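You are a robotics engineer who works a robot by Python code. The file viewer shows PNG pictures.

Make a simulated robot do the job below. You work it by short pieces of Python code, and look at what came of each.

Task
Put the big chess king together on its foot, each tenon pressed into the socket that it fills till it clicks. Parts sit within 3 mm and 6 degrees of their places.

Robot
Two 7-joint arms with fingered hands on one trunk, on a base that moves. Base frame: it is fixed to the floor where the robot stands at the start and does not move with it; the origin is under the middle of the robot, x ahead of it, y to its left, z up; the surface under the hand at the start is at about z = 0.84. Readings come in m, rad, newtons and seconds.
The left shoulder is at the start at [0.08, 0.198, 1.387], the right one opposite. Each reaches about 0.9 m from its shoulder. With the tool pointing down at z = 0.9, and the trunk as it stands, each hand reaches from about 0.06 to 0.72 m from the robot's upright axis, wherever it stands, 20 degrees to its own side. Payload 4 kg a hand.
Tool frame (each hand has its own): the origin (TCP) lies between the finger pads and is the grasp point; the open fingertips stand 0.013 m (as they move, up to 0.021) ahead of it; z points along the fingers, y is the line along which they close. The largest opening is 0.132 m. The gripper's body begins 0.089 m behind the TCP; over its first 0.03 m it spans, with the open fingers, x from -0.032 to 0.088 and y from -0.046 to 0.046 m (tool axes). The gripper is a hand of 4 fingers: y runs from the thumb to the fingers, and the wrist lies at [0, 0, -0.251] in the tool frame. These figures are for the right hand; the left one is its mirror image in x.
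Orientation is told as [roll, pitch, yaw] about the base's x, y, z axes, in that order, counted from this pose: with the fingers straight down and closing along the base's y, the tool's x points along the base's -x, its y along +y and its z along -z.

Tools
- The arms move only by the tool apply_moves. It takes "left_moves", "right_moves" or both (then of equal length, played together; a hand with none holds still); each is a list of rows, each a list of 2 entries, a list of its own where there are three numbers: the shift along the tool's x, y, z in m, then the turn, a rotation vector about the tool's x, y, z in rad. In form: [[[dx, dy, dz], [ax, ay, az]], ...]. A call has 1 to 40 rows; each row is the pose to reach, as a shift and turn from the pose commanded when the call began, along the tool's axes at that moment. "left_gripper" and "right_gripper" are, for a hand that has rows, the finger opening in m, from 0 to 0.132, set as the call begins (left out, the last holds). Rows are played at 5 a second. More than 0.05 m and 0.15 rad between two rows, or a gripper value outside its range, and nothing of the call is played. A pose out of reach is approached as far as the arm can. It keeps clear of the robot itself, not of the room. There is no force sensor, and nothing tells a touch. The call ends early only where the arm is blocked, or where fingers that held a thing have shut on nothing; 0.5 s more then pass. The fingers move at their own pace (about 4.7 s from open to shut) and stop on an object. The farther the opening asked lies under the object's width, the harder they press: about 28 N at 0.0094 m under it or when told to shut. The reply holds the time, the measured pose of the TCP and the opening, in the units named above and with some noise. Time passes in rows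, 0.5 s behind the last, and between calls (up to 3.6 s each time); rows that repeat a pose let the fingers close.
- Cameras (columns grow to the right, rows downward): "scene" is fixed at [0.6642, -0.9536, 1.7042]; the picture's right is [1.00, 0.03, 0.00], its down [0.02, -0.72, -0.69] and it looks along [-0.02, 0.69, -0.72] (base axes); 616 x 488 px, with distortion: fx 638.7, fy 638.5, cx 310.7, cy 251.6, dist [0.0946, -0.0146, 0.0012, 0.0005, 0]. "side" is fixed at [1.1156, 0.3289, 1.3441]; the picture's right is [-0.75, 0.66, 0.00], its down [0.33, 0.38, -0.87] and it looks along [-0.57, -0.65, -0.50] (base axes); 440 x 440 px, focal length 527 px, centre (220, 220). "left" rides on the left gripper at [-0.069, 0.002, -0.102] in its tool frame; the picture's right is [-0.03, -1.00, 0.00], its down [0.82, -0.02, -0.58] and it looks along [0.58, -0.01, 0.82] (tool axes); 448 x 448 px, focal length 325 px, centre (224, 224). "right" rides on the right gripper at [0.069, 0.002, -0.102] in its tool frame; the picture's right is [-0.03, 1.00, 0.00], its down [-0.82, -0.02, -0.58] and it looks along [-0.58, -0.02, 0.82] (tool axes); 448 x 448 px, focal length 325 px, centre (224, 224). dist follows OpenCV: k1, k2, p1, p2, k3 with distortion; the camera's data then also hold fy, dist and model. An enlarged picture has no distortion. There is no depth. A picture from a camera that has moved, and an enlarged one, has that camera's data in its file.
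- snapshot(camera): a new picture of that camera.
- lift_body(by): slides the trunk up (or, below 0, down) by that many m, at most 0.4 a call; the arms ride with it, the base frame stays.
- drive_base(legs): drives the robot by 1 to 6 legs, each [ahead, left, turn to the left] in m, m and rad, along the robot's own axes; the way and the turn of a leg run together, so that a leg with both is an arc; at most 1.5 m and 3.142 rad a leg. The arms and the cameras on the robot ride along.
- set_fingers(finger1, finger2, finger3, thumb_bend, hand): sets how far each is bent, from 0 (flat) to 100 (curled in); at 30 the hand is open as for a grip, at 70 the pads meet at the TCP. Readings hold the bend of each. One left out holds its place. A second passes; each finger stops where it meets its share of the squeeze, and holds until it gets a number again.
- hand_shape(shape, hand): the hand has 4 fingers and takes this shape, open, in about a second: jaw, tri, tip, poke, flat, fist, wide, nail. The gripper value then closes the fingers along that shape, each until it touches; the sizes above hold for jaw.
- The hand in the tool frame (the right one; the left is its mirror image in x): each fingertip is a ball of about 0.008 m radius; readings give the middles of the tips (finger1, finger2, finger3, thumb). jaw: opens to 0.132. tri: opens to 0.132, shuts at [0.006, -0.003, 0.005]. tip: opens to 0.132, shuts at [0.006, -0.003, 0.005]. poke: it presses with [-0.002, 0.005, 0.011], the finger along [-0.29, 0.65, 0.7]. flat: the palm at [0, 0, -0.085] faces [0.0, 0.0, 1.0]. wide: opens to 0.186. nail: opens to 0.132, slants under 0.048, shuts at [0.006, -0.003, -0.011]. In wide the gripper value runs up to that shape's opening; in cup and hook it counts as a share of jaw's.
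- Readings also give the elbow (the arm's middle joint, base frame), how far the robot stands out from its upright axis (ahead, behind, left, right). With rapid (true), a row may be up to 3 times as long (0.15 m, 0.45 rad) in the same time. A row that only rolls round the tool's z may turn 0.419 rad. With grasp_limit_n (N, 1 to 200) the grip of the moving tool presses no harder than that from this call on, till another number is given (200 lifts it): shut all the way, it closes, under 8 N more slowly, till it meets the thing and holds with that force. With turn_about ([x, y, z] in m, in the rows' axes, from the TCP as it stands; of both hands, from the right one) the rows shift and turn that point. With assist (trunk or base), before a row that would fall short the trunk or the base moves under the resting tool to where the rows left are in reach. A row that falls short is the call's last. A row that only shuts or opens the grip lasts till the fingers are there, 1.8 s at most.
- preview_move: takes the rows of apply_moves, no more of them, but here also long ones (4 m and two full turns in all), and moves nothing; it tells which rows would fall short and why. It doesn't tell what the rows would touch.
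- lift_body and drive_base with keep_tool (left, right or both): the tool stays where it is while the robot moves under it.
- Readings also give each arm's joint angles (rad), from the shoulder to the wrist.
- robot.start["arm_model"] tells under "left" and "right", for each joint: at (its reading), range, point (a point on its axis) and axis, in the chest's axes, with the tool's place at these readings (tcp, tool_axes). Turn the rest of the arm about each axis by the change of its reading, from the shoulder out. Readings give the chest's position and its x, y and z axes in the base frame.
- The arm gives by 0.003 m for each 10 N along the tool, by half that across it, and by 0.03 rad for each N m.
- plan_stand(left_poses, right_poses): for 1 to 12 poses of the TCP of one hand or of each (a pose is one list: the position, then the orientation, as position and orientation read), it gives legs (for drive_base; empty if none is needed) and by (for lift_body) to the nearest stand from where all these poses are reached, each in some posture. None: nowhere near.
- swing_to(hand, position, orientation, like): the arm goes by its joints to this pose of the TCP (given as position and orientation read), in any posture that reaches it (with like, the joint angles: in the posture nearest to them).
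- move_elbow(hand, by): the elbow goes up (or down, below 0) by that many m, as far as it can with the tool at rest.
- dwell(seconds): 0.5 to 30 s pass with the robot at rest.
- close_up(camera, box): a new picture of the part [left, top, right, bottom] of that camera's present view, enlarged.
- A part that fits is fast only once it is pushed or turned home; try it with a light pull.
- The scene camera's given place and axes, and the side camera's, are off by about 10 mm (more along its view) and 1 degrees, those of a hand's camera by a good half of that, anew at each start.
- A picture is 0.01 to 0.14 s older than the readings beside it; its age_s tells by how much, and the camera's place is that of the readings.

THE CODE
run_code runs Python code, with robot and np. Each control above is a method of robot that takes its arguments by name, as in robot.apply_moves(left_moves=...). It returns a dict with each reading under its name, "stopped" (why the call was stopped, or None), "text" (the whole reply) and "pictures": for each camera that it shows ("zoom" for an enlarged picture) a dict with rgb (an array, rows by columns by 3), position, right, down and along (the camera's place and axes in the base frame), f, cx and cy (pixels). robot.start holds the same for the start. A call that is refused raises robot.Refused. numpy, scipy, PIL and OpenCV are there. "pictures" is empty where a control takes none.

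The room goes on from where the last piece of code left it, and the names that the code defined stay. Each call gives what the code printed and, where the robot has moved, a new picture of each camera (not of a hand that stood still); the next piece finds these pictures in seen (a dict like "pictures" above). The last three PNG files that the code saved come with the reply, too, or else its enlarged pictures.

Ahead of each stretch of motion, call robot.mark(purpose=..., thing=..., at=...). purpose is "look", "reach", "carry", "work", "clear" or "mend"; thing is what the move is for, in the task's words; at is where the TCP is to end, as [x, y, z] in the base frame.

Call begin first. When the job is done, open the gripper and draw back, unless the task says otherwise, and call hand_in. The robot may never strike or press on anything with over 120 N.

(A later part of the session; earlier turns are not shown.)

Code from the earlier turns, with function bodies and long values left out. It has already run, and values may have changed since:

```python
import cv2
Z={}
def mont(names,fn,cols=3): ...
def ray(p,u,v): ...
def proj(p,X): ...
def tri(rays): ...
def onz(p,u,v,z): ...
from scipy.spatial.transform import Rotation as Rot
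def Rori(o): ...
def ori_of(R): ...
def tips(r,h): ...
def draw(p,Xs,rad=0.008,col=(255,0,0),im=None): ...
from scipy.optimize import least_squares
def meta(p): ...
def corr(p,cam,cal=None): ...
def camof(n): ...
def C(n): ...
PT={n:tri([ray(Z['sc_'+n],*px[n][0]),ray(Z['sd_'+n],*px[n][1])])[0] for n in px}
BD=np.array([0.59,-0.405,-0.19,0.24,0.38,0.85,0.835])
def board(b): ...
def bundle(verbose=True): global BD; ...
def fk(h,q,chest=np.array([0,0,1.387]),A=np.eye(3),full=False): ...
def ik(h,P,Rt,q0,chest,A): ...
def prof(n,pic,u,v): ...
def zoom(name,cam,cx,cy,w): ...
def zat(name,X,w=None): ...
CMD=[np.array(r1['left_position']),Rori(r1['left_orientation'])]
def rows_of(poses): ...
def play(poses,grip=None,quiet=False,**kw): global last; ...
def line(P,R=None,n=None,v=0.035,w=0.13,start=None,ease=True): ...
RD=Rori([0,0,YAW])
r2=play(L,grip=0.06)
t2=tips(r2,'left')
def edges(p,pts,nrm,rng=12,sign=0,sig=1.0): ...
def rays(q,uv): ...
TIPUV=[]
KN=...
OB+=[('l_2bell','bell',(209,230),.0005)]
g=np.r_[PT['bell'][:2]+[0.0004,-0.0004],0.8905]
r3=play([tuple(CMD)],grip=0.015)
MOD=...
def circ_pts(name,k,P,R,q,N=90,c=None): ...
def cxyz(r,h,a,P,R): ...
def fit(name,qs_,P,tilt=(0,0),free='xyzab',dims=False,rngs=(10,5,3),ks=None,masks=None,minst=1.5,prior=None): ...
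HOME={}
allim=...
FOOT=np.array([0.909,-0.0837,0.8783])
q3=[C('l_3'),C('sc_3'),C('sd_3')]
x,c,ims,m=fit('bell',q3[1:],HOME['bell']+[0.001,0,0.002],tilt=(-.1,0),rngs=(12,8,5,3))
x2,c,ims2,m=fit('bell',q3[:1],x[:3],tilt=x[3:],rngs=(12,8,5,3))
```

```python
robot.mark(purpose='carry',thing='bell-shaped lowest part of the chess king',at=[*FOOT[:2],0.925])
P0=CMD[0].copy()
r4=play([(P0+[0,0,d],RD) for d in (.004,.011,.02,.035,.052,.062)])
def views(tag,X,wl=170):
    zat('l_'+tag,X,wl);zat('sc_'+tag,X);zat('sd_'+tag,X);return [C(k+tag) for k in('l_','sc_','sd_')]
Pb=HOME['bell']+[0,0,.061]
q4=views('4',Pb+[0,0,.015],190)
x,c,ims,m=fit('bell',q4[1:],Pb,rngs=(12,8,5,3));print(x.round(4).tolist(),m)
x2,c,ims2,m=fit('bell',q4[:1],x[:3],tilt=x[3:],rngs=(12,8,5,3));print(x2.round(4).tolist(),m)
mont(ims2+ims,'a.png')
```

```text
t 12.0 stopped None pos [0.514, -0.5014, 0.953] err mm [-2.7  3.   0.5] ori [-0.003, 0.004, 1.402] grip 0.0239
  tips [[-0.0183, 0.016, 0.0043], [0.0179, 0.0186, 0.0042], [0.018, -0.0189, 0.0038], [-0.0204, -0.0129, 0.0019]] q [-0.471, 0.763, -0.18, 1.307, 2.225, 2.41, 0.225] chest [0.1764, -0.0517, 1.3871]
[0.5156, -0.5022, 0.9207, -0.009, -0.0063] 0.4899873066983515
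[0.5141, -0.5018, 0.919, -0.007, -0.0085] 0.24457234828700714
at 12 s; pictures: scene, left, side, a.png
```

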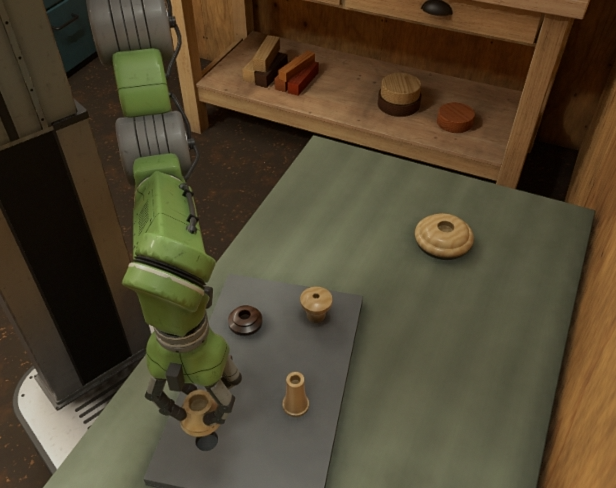

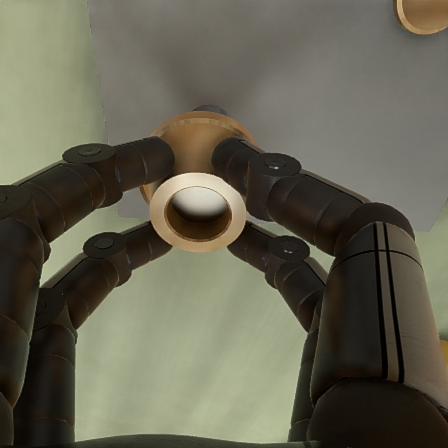

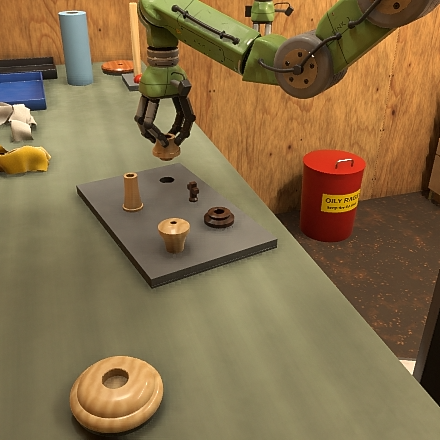

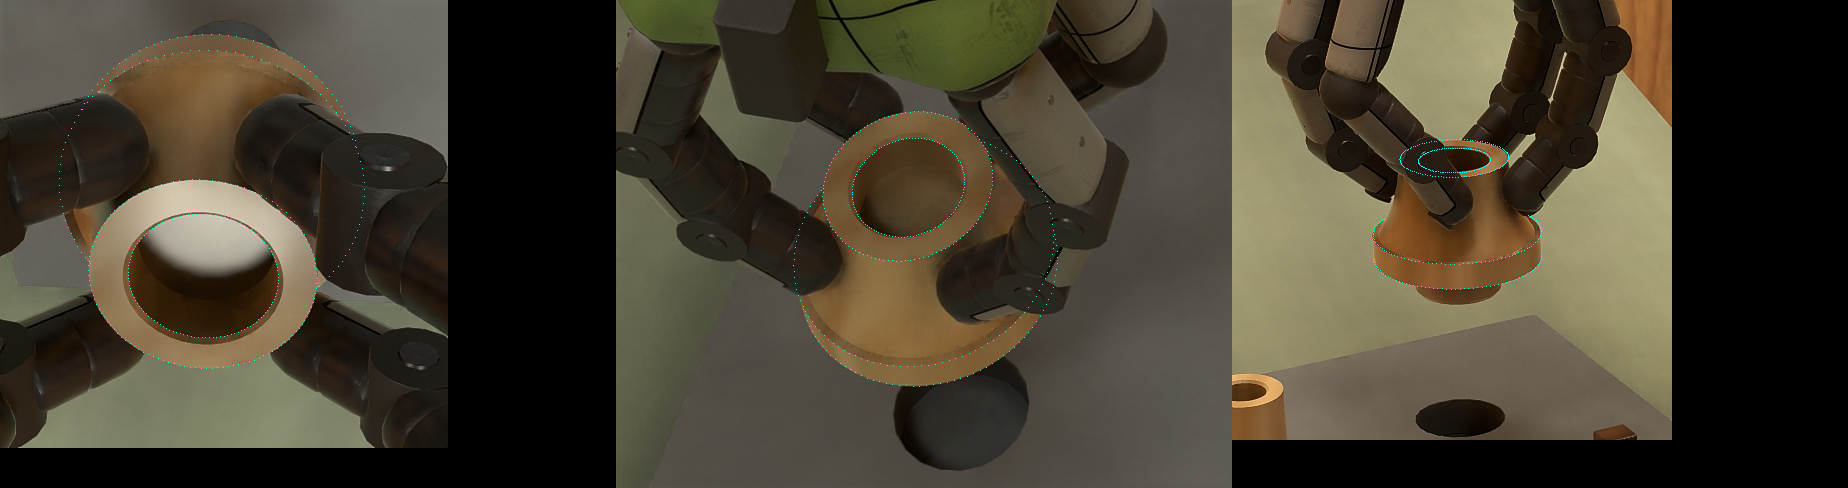

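```python
def arc(P,R=None,z1=None,z2=None,v=0.042,k1=0.0,k2=0.0):
    P0,Rc=CMD;P=np.array(P,float);R=Rc if R is None else R
    B=[P0,np.r_[P0[:2]+k1*(P-P0)[:2],z1],np.r_[P[:2]-k2*(P-P0)[:2],z2],P]
    t=np.linspace(0,1,400)[:,None]
    X=(1-t)**3*B[0]+3*t*(1-t)**2*B[1]+3*t*t*(1-t)*B[2]+t**3*B[3]
    s=np.r_[0,np.cumsum(np.linalg.norm(np.diff(X,axis=0),axis=1))]
    n=max(0,int(np.ceil(s[-1]/v-2.55)))
    wt=np.r_[.4,.75,np.ones(n),.75,.45,.2];f=np.cumsum(wt)/wt.sum()
    rv=Rot.from_matrix(Rc.T@R).as_rotvec()
    return [(np.array([np.interp(k*s[-1],s,X[:,i]) for i in range(3)]),Rc@Rot.from_rotvec(rv*k).as_matrix()) for k in f]
def tiltR(t): return Rot.from_rotvec([-t[1],t[0],0]).as_matrix()
def aim(x,target,ttilt=(0,0)):
    dR=tiltR(ttilt)@tiltR(x[3:]).T
    return np.array(target)+dR@(CMD[0]-x[:3]),dR@CMD[1]
x[3:]=(-.007,-.006)
P,R=aim(x,[*FOOT[:2],0.898])
L=arc(P,R,1.03,1.0)
print(np.round([l[0] for l in L],3).tolist())
pv=robot.preview_move(left_moves=rows_of(L));print(pv['text'])
if pv['text'].startswith('every'):
    r5=play(L)
    Pb=np.r_[FOOT[:2],0.898]
    def views(tag,X,wl=190,ws=None):
        zat('l_'+tag,X,wl);zat('sc_'+tag,X);zat('sd_'+tag,X,ws);return [C(k+tag) for k in('l_','sc_','sd_')]
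    q5=views('5',Pb+[0,0,.008],230,110)
    x,c,ims,m=fit('bell',q5[1:],Pb,rngs=(14,8,5,3));print(x.round(4).tolist(),m)
    x2,c,ims2,m=fit('bell',q5[:1],x[:3],tilt=x[3:],rngs=(12,8,5,3));print(x2.round(4).tolist(),m)
    mont(ims2+ims,'a.png')
```

```text
[[0.522, -0.499, 0.967], [0.541, -0.479, 0.98], [0.569, -0.449, 0.99], [0.597, -0.419, 0.994], [0.625, -0.389, 0.997], [0.654, -0.359, 0.998], [0.682, -0.328, 0.998], [0.711, -0.298, 0.997], [0.739, -0.268, 0.994], [0.767, -0.238, 0.991], [0.796, -0.207, 0.987], [0.824, -0.177, 0.981], [0.852, -0.148, 0.973], [0.879, -0.118, 0.962], [0.899, -0.098, 0.95], [0.909, -0.087, 0.938], [0.91, -0.086, 0.93]]
every row is in reach
left fingertips at the last pose, as now bent (base frame): [[0.897, -0.062, 0.926], [0.888, -0.098, 0.927], [0.925, -0.104, 0.927], [0.925, -0.065, 0.928]]
t 16.6 stopped None pos [0.9112, -0.0821, 0.933] err mm [0.9 3.6 3.2] ori [0.009, 0.008, 1.4] grip 0.023
  tips [[-0.0183, 0.016, 0.0043], [0.0179, 0.0186, 0.0042], [0.018, -0.0189, 0.0038], [-0.0202, -0.0121, 0.002]] q [0.651, 0.56, 0.276, 0.925, 2.37, 2.206, -0.759] chest [0.1776, -0.0493, 1.39]
[0.9099, -0.0839, 0.8977, 0.0077, -0.0125] 0.23943602884611845
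[0.9095, -0.083, 0.897, 0.0102, -0.0123] 0.23860086948054604
at 17 s; pictures: scene, left, side, a.png
```

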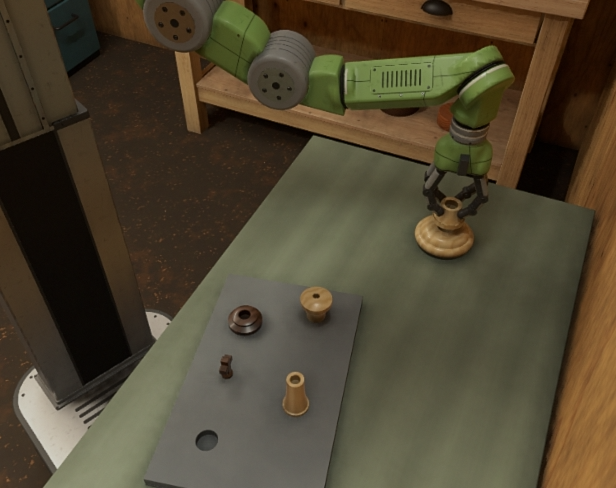

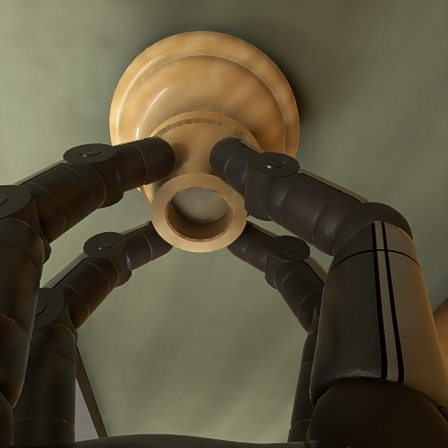

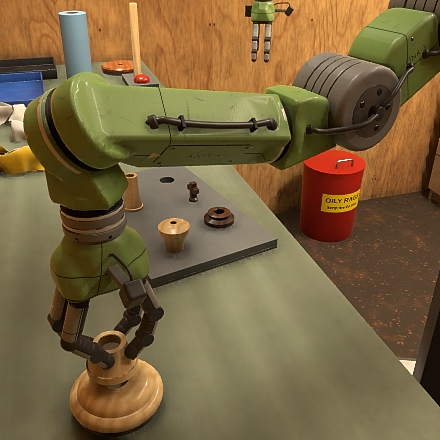

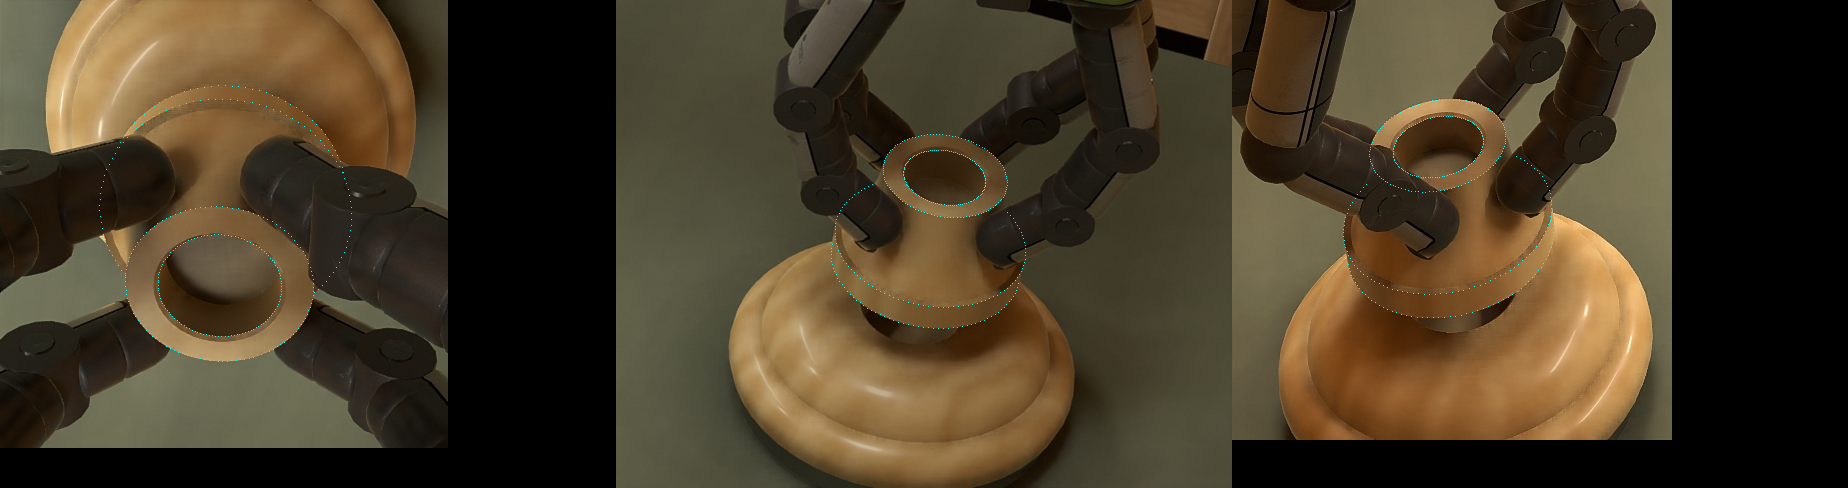

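```python
P,R=aim(x,[*FOOT[:2],0.8775])
robot.mark(purpose='work',thing='tenon of the bell-shaped part into the socket of the foot',at=P.tolist())
r6=play([(P+[0,0,d],R) for d in (.017,.014,.011,.008,.005,.0025,0)])
def look(name,tag,Pb,tilt=(0,0),dz=.008,wl=230,ws=110,rngs=(14,8,5,3),fn='a.png'):
    q=views(tag,np.array(Pb)+[0,0,dz],wl,ws)
    x,c,ims,m=fit(name,q[1:],Pb,tilt,rngs=rngs);print('fixed',x.round(4).tolist(),round(m,2))
    x2,c,ims2,m=fit(name,q[:1],x[:3],tilt=x[3:],rngs=rngs);print('hand ',x2.round(4).tolist(),round(m,2))
    mont(ims2+ims,fn);return x,x2
x,x2=look('bell','6',[*FOOT[:2],0.879])
```

```text
t 18.4 stopped None pos [0.9098, -0.0812, 0.9131] err mm [0.6 3.8 3.5] ori [-0.002, 0.017, 1.402] grip 0.023
  tips [[-0.0183, 0.016, 0.0043], [0.0179, 0.0186, 0.0042], [0.018, -0.0189, 0.0038], [-0.0202, -0.0121, 0.002]] q [0.654, 0.559, 0.234, 0.925, 2.433, 2.119, -0.709] chest [0.1767, -0.0491, 1.3902]
fixed [0.9089, -0.0841, 0.8788, -0.0024, -0.0012] 0.23
hand  [0.9079, -0.083, 0.8795, 0.0004, -0.0014] 0.23
at 18 s; pictures: scene, left, side, a.png
```

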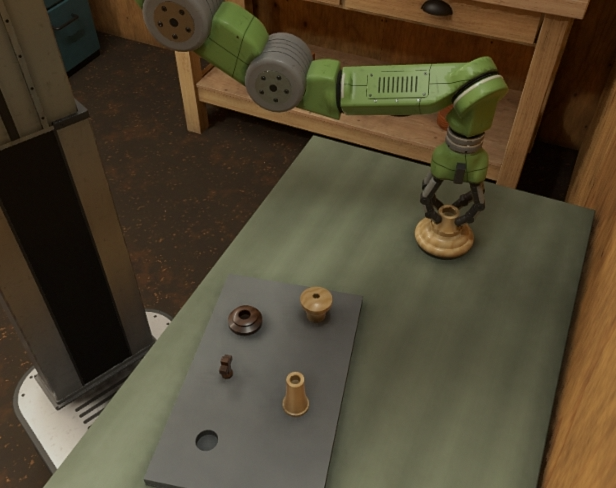

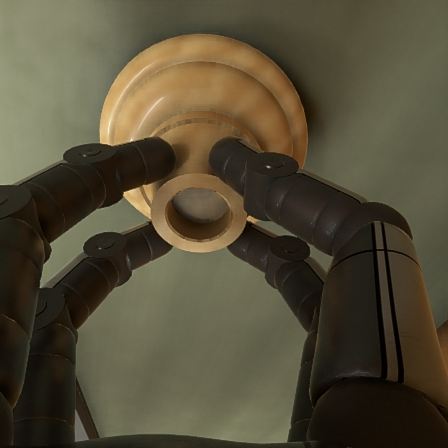

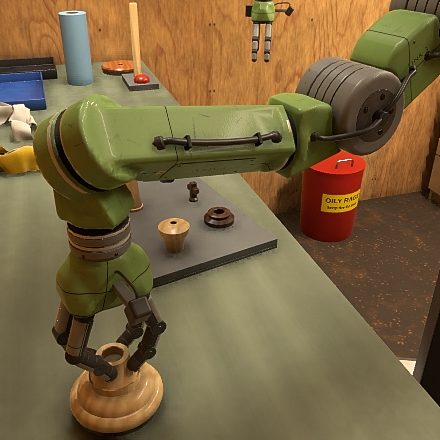

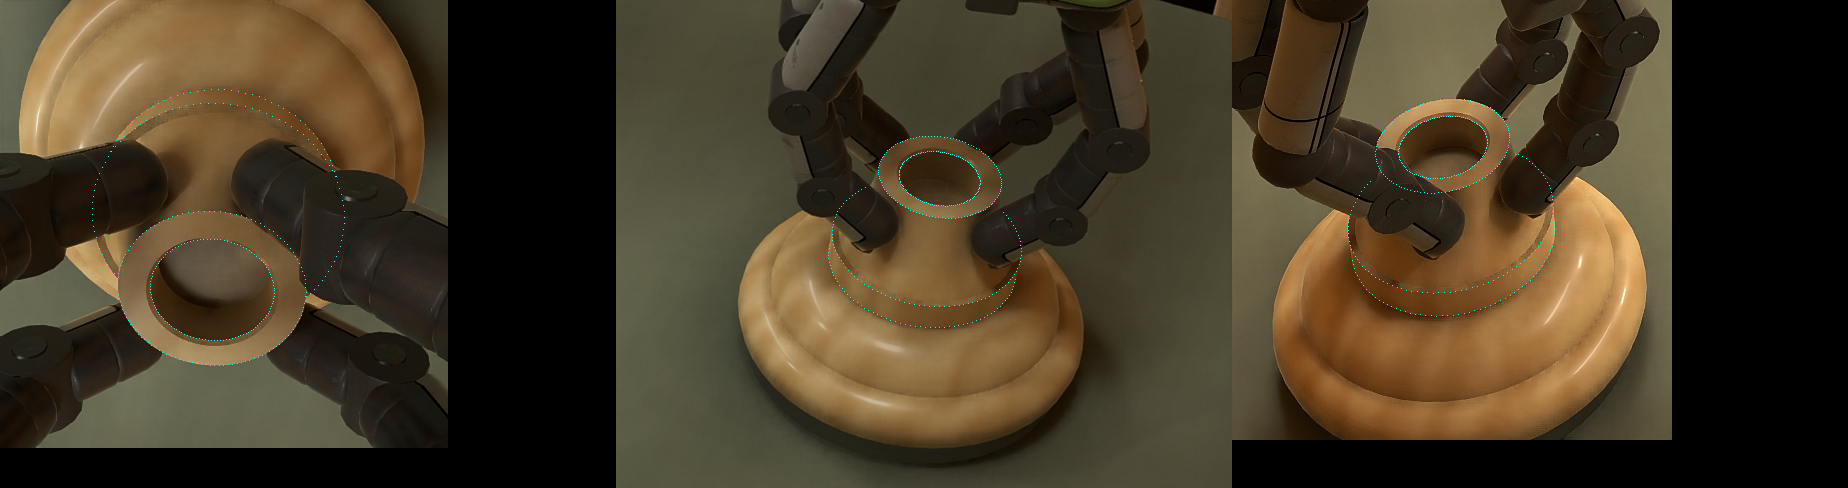

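```python
P0,R=CMD[0].copy(),CMD[1]
r7=play([(P0-[0,0,d],R) for d in (.002,.004,.006,.008)])
x,x2=look('bell','7',[*FOOT[:2],0.879],rngs=(8,5,3))
```

```text
t 19.5 stopped None pos [0.9096, -0.0807, 0.9123] err mm [ 0.4  4.3 10.7] ori [-0.007, 0.019, 1.402] grip 0.0231
  tips [[-0.0183, 0.016, 0.0043], [0.0179, 0.0186, 0.0042], [0.018, -0.0189, 0.0038], [-0.0202, -0.0121, 0.002]] q [0.656, 0.571, 0.222, 0.911, 2.445, 2.1, -0.7] chest [0.1743, -0.0479, 1.3905]
fixed [0.9089, -0.0839, 0.8779, 0.001, 0.0005] 0.23
hand  [0.9083, -0.0829, 0.8786, 0.0024, 0.0005] 0.24
at 20 s; pictures: scene, side, a.png
```

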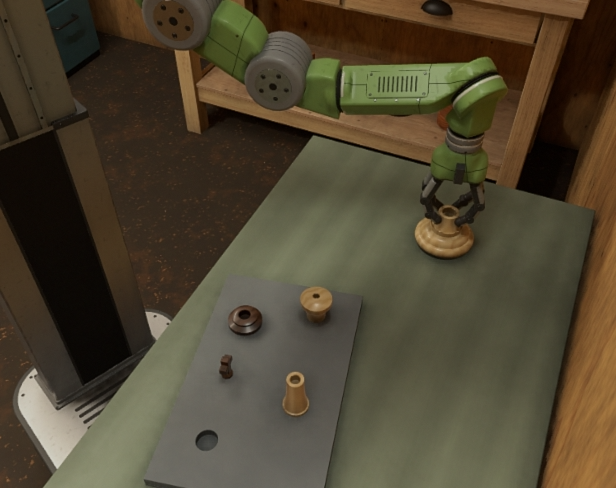

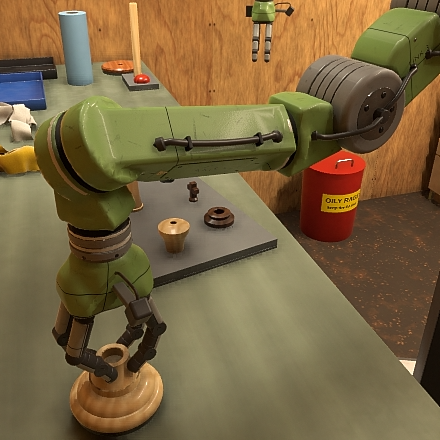

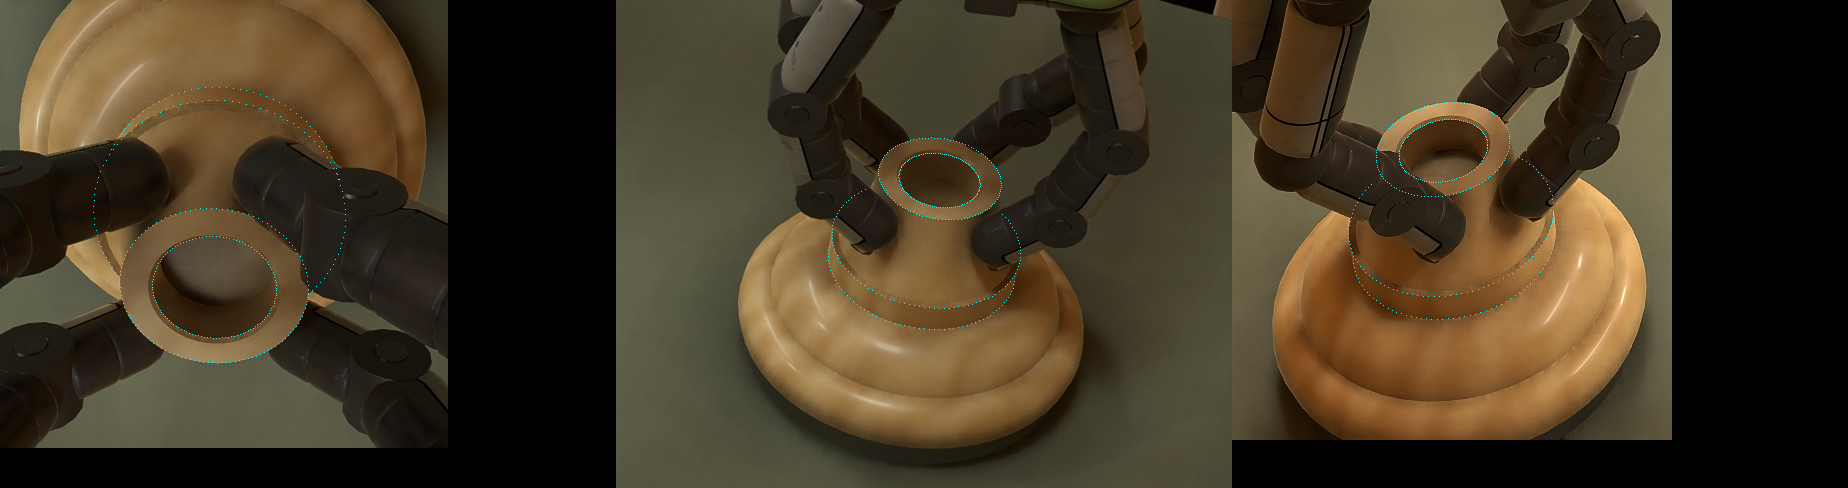

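```python
robot.mark(purpose='work',thing='light pull on the bell-shaped part',at=(P0+[0,0,.003]).tolist())
r8=play([(P0+[0,0,d],R) for d in (-.004,0,.002,.003)])
x,x2=look('bell','8',[*FOOT[:2],0.879],rngs=(8,5,3))
def shift(a,b,box):
    l,t,r,bt=box
    A=cv2.GaussianBlur(cv2.cvtColor(Z[a]['rgb'],cv2.COLOR_RGB2GRAY),(0,0),1).astype(np.float32);B=cv2.GaussianBlur(cv2.cvtColor(Z[b]['rgb'],cv2.COLOR_RGB2GRAY),(0,0),1).astype(np.float32)
    W=np.array([[1,0,l],[0,1,t]],np.float32)
    cc,W=cv2.findTransformECC(A[t:bt,l:r],B,W,cv2.MOTION_TRANSLATION,(3,200,1e-6))
    return (W[:,2]-[l,t]).round(2),round(cc,3)
print('foot shift',shift('sc_7','sc_8',(110,345,480,470)),shift('sd_7','sd_8',(30,335,420,435)))
```

```text
t 20.4 stopped None pos [0.9096, -0.0807, 0.9125] err mm [ 0.4  4.3 -0.1] ori [-0.002, 0.019, 1.401] grip 0.023
  tips [[-0.0183, 0.016, 0.0043], [0.0179, 0.0186, 0.0042], [0.018, -0.0189, 0.0038], [-0.0202, -0.0121, 0.002]] q [0.656, 0.552, 0.239, 0.929, 2.429, 2.126, -0.714] chest [0.1788, -0.0494, 1.3899]
fixed [0.9089, -0.0839, 0.8779, 0.0013, -0.0001] 0.23
hand  [0.9092, -0.0848, 0.8785, -0.0302, 0.0672] 0.72
foot shift (array([0.01, 0.04]), 1.0) (array([-0.06, -0.12]), 1.0)
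at 20 s; pictures: scene, side, a.png
```

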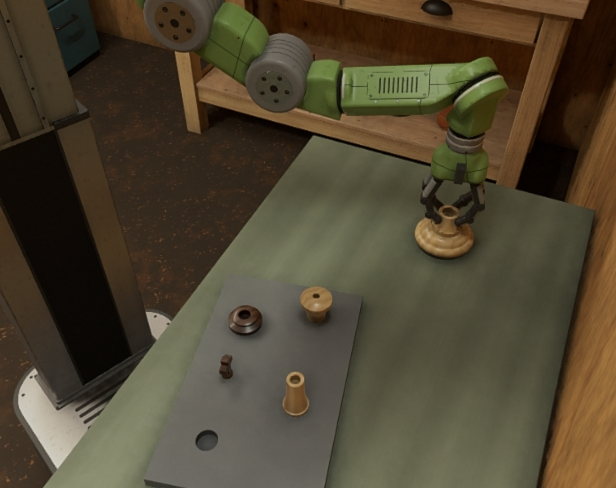

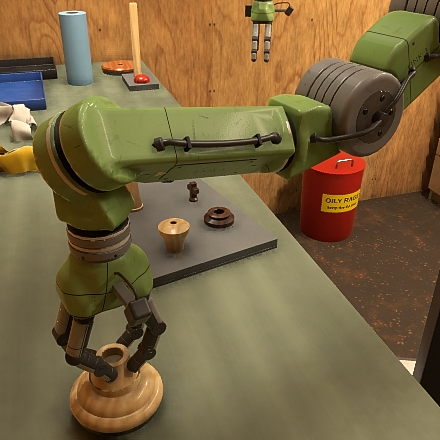

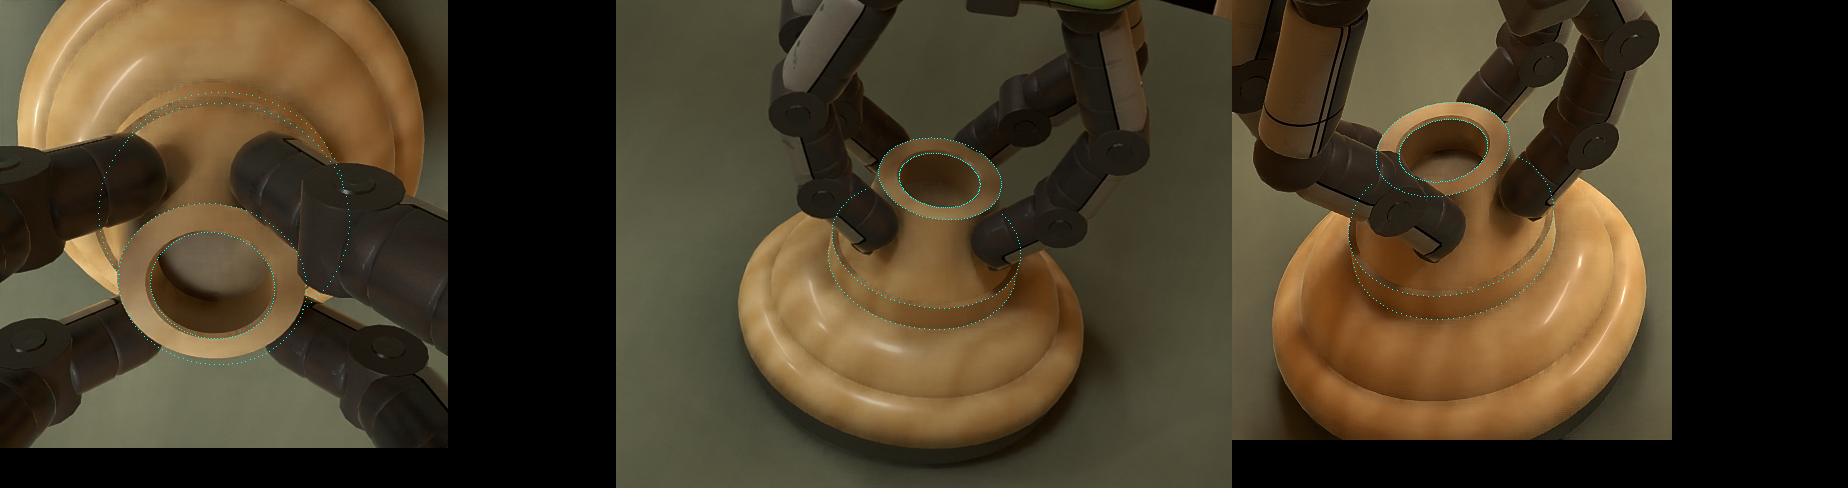

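```python
SEAT={'bell':x[:3].copy()}
q=C('l_2t0');Rm=Rori(r2['left_orientation'])
MP=Rm.T@(q['position']-r2['left_position']);MR=Rm.T@np.stack([q['right'],q['down'],q['along']],1)
def toolpose(pic):
    q=C(pic);B=np.stack([q['right'],q['down'],q['along']],1);Rt=B@MR.T;return q['position']-Rt@MP,Rt
def intool(pic,x2,h):
    Pt,Rt=toolpose(pic);a=tiltR(x2[3:])[:,2]
    return (Rt.T@(x2[:3]+h*a-Pt)).round(4),(Rt.T@a).round(3)
print(intool('l_5',np.array([0.9095,-0.083,0.897,0.0102,-0.0123]),0.029),intool('l_3',np.array([0.5158,-0.5045,0.8579,-0.0046,-0.0011]),0.029))
OFF=np.array([-0.001,0.0015,0.0012])
def chain(*fs):
    sv=list(CMD);L=[]
    for f in fs:
        L+=f();CMD[0],CMD[1]=np.array(L[-1][0]),L[-1][1]
    CMD[0],CMD[1]=sv;return L
Pn=P0+[0,0,.0005]
g=np.r_[HOME['shaft'][:2],BD[5]+0.0165+0.004]-OFF
La=[(Pn,R)]*2+[(Pn+[0,0,d],R) for d in (.002,.01,.025)]
Lb=chain(lambda:La,lambda:arc(np.r_[g[:2],0.945],RD,1.0,1.03)[:-2],lambda:[(np.r_[g[:2],z],RD) for z in (0.945,0.925,0.905,0.89,0.882,g[2])])
print(np.round([l[0] for l in Lb],3).tolist())
print(robot.preview_move(left_moves=rows_of(Lb))['text'])
```

```text
(array([0.0021, 0.0002, 0.006 ]), array([ 0.018, -0.005, -1.   ])) (array([0.0019, 0.0005, 0.0057]), array([ 0.005,  0.002, -1.   ]))
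[[0.909, -0.085, 0.91], [0.909, -0.085, 0.91], [0.909, -0.085, 0.912], [0.909, -0.085, 0.92], [0.909, -0.085, 0.935], [0.905, -0.09, 0.949], [0.89, -0.111, 0.964], [0.869, -0.14, 0.975], [0.846, -0.171, 0.984], [0.823, -0.202, 0.989], [0.8, -0.233, 0.994], [0.777, -0.264, 0.996], [0.754, -0.295, 0.997], [0.731, -0.327, 0.997], [0.708, -0.358, 0.994], [0.686, -0.389, 0.989], [0.663, -0.419, 0.98], [0.648, -0.44, 0.966], [0.641, -0.449, 0.945], [0.641, -0.449, 0.925], [0.641, -0.449, 0.905], [0.641, -0.449, 0.89], [0.641, -0.449, 0.882], [0.641, -0.449, 0.878]]
every row is in reach
left fingertips at the last pose, as now bent (base frame): [[0.628, -0.427, 0.876], [0.62, -0.462, 0.876], [0.656, -0.468, 0.876], [0.656, -0.429, 0.878]]
at 20 s; pictures: scene, side
```

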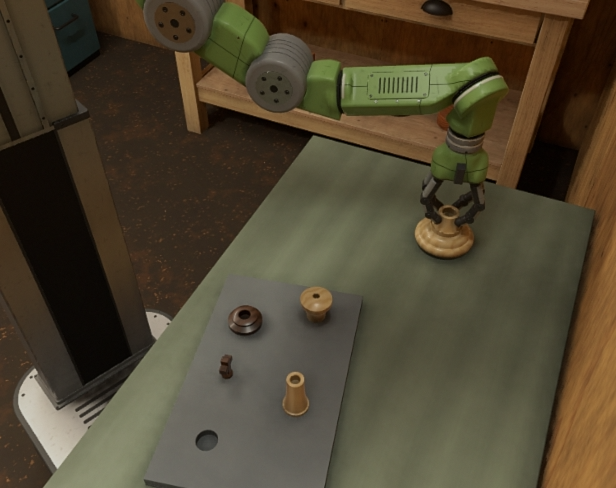

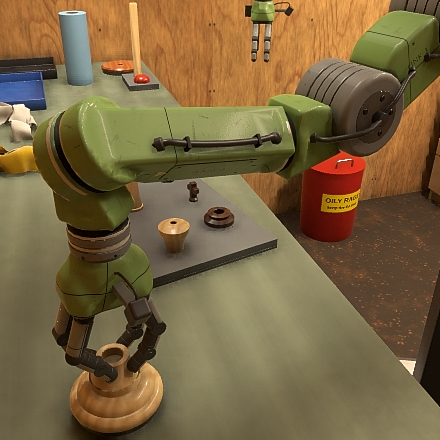

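```python
OFF=np.array([-0.0008,0.0032,0.0015])
g=np.r_[HOME['shaft'][:2],BD[5]+0.0165+0.004]-OFF
robot.mark(purpose='clear',thing='bell-shaped part on the foot',at=La[-1][0].tolist())
play(La,grip=0.044,quiet=True)
robot.mark(purpose='reach',thing='shaft of the chess king',at=g.tolist())
Lb=chain(lambda:arc(np.r_[g[:2],0.945],RD,1.0,1.03)[:-2],lambda:[(np.r_[g[:2],z],RD) for z in (0.945,0.925,0.905,0.89,0.882,g[2])])
r9=play(Lb)
x,x2=look('shaft','9',HOME['shaft'],dz=.035,wl=300,ws=74)
print(intool('l_9',x2,0.0165))
zat('sc_9b',SEAT['bell']+[0,0,.01]);zat('sd_9b',SEAT['bell']+[0,0,.01],90)
xb,c,ims,m=fit('bell',[C('sc_9b'),C('sd_9b')],SEAT['bell'],rngs=(5,3));print(xb.round(4).tolist(),m);mont(ims,'b.png',2)
```

```text
t 21.9 stopped None pos [0.9086, -0.083, 0.9347] err mm [-0.6  2.  -0.4] ori [-0.004, 0.019, 1.401] grip 0.0441
t 26.4 stopped None pos [0.6382, -0.4491, 0.8784] err mm [-2.7  2.1  0.6] ori [0.0, 0.0, 1.401] grip 0.0442
  tips [[-0.0181, 0.0296, 0.0047], [0.0183, 0.0298, 0.0053], [0.0176, -0.0299, 0.0052], [-0.018, -0.0297, 0.0047]] q [-0.22, 0.621, 0.051, 0.972, 2.477, 2.009, 0.223] chest [0.1768, -0.0521, 1.3905]
fixed [0.6399, -0.4482, 0.8588, 0.0054, 0.0023] 0.28
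hand  [0.6391, -0.4486, 0.8576, 0.0043, -0.0003] 0.23
(array([0.0002, 0.0003, 0.005 ]), array([ 0.002, -0.007, -1.   ]))
[0.909, -0.0839, 0.8779, 0.0013, 0.0008] 0.22106561439609676
at 26 s; pictures: scene, left, side, a.png, b.png
```

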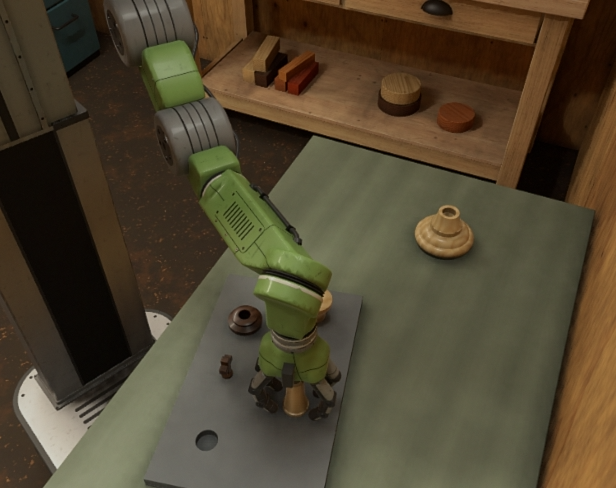

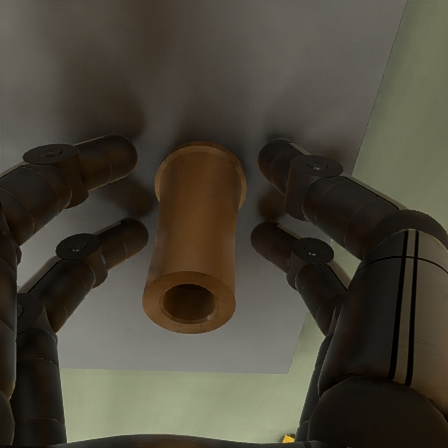

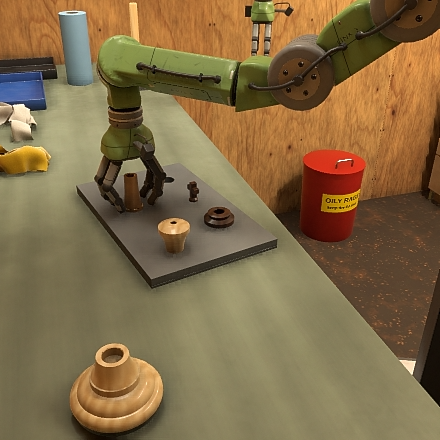

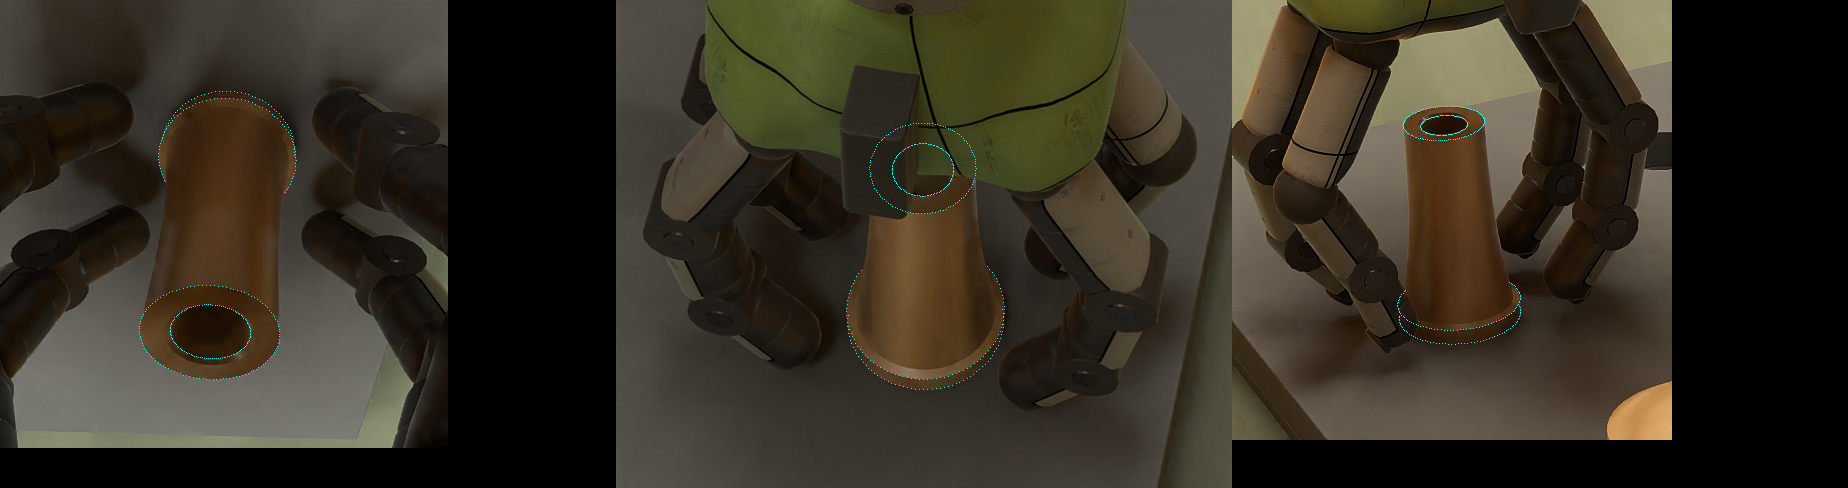

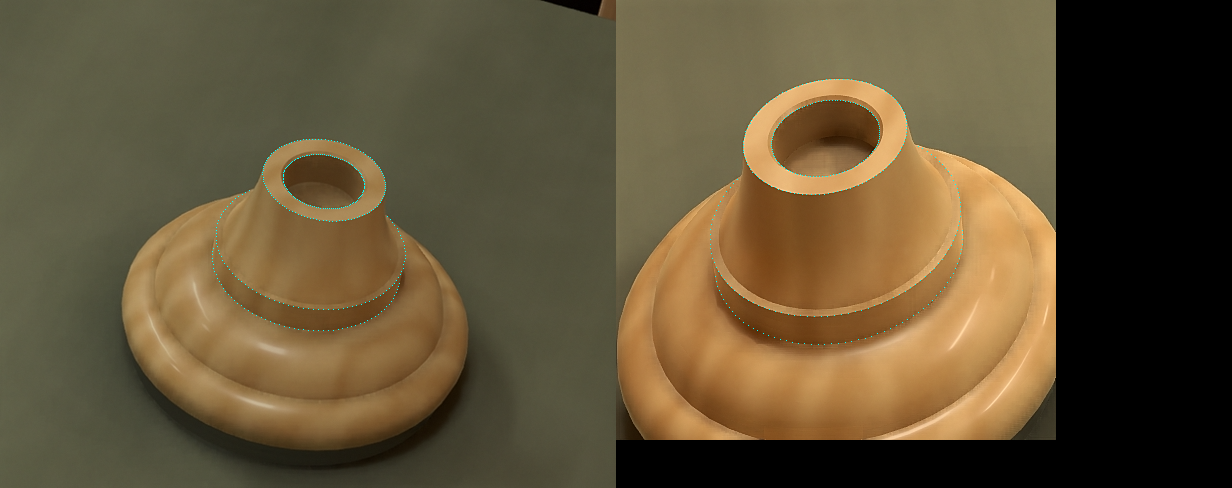

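```python
r10=play([tuple(CMD)],grip=0.0,grasp_limit_n=20)
x,x2=look('shaft','10',HOME['shaft'],dz=.035,wl=300,ws=74)
print(intool('l_10',x2,0.0165))
```

```text
t 28.5 stopped None pos [0.6399, -0.4479, 0.879] err mm [-1.   3.3  1.2] ori [-0.002, 0.0, 1.401] grip 0.008
  tips [[-0.0172, 0.0109, 0.0051], [0.0174, 0.0142, 0.0036], [0.0188, -0.0129, 0.0047], [-0.02, -0.0026, 0.0018]] q [-0.22, 0.621, 0.052, 0.974, 2.475, 2.012, 0.223] chest [0.1766, -0.0517, 1.3905]
fixed [0.6391, -0.4489, 0.8589, 0.006, -0.0083] 0.31
hand  [0.6381, -0.4499, 0.8576, 0.0082, -0.0063] 0.13
(array([0.0021, 0.0009, 0.0055]), array([ 0.008, -0.012, -1.   ]))
at 29 s; pictures: scene, left, side, a.png
```

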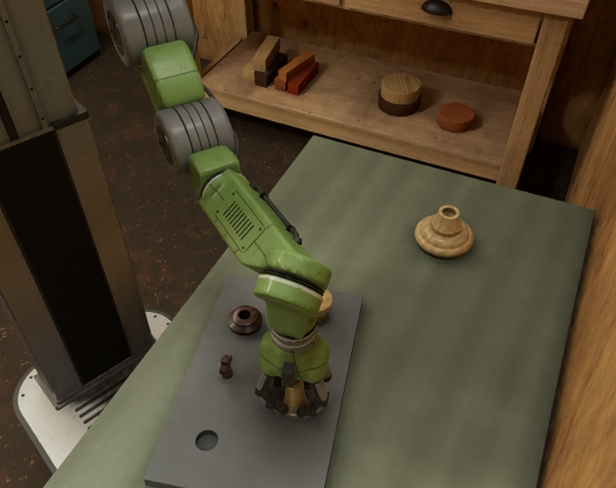

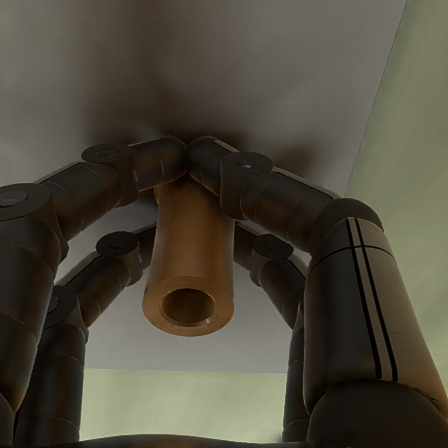

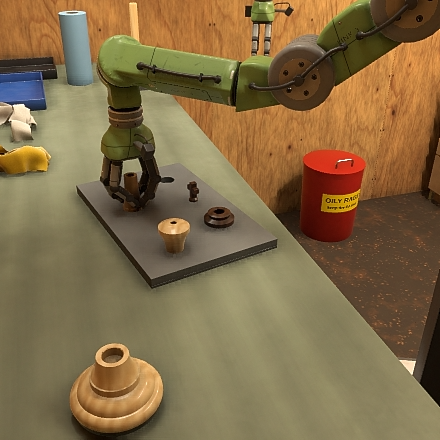

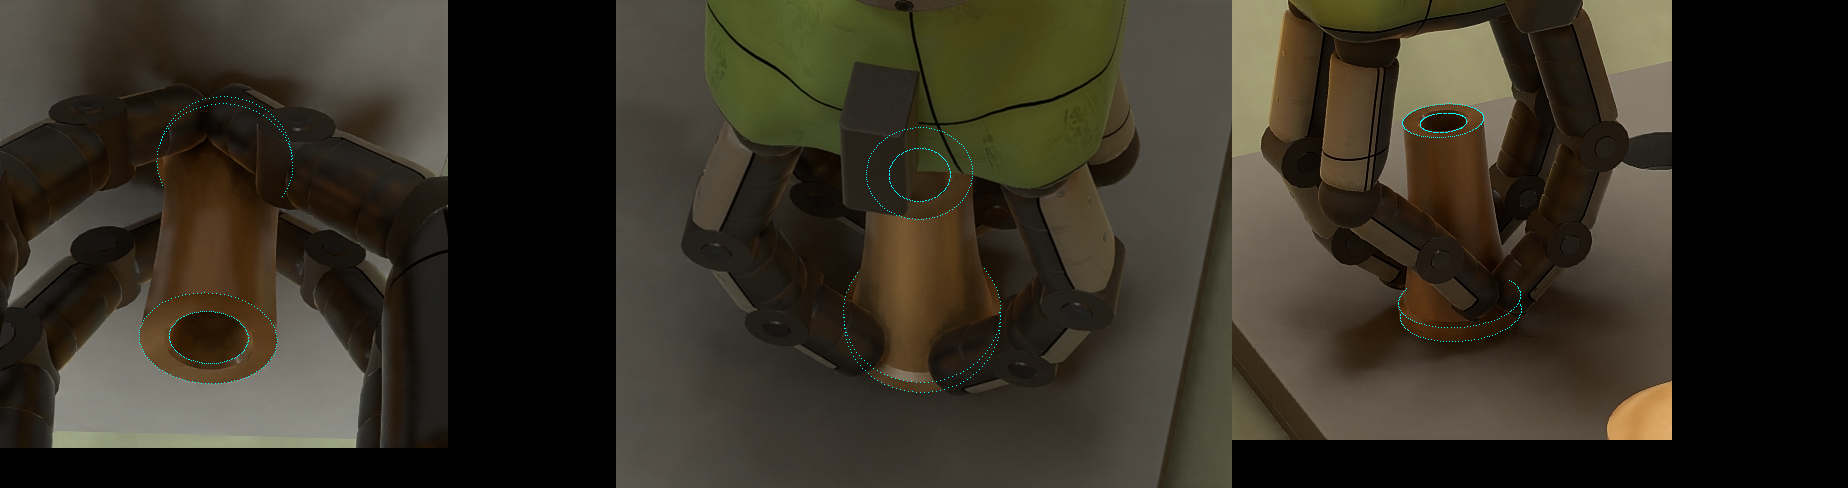

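```python
robot.mark(purpose='carry',thing='shaft of the chess king',at=[*FOOT[:2],0.955])
P0=CMD[0].copy()
r11=play([(P0+[0,0,d],RD) for d in (.003,.009,.017,.03,.046,.056)])
x,x2=look('shaft','11',x[:3]+[0,0,.056],dz=.03,wl=300,ws=74)
print(intool('l_11',x2,0.0165))
```

```text
t 30.2 stopped None pos [0.6385, -0.4481, 0.9352] err mm [-2.4  3.1  1.4] ori [-0.002, 0.002, 1.401] grip 0.0074
  tips [[-0.0185, 0.0121, 0.0037], [0.018, 0.0128, 0.004], [0.0188, -0.0129, 0.0047], [-0.02, -0.0026, 0.0018]] q [-0.22, 0.572, 0.18, 1.059, 2.323, 2.269, 0.072] chest [0.1767, -0.0521, 1.3905]
fixed [0.6386, -0.4496, 0.9159, 0.0078, -0.0109] 0.29
hand  [0.639, -0.4486, 0.9152, -0.0032, -0.0225] 0.3
(array([0.0004, 0.    , 0.0048]), array([ 0.027, -0.004, -1.   ]))
at 30 s; pictures: scene, left, side, a.png
```

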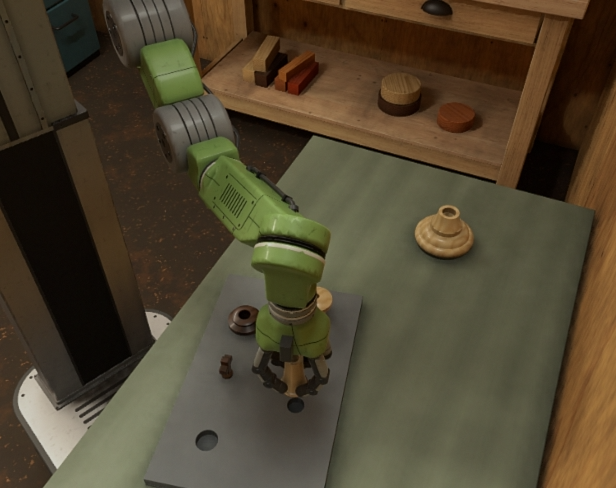

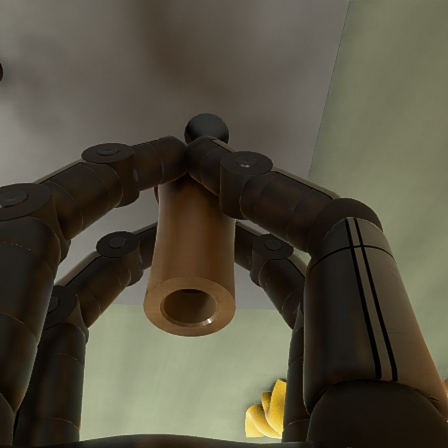

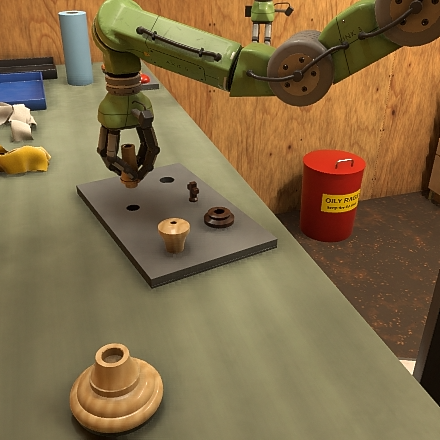

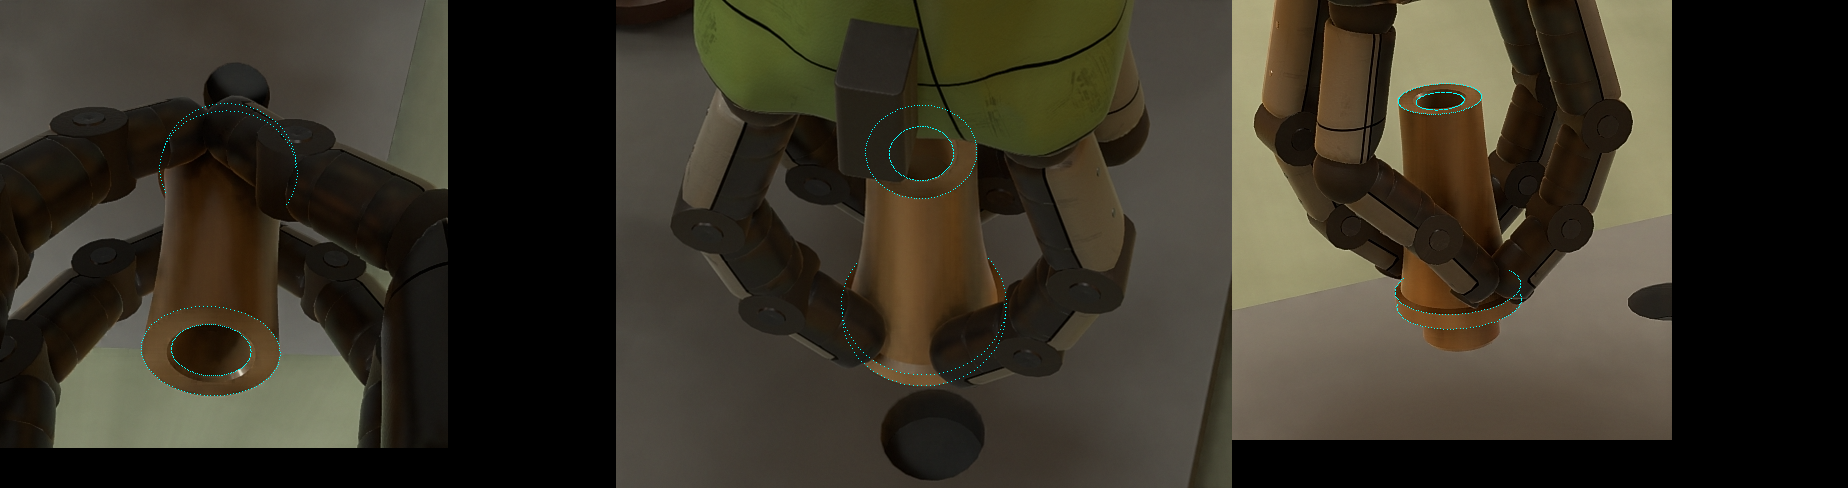

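```python
AX=np.array([0.909,-0.0839])
zs=0.8779+0.0371-0.0008
P,R=aim(x,[*AX,zs+.020])
L=arc(P,R,1.0,1.01)
pv=robot.preview_move(left_moves=rows_of(L));print(pv['text'])
if pv['text'].startswith('every'):
    r12=play(L)
    x,x2=look('shaft','12',[*AX,zs+.020],dz=.022,wl=330,ws=110,rngs=(16,10,5,3))
```

```text
every row is in reach
left fingertips at the last pose, as now bent (base frame): [[0.902, -0.063, 0.948], [0.894, -0.098, 0.949], [0.92, -0.102, 0.948], [0.917, -0.063, 0.951]]
t 34.1 stopped None pos [0.9099, -0.0817, 0.9529] err mm [-1.3  3.6  0.8] ori [-0.009, 0.012, 1.401] grip 0.0069
  tips [[-0.0183, 0.0101, 0.0045], [0.018, 0.0128, 0.004], [0.0188, -0.0129, 0.0047], [-0.0204, -0.0009, 0.0016]] q [0.654, 0.522, 0.344, 0.958, 2.328, 2.281, -0.808] chest [0.1774, -0.0509, 1.3904]
fixed [0.9108, -0.0839, 0.932, 0.0111, -0.0092] 0.24
hand  [0.9117, -0.084, 0.9312, -0.0171, 0.0027] 0.56
at 34 s; pictures: scene, left, side, a.png
```

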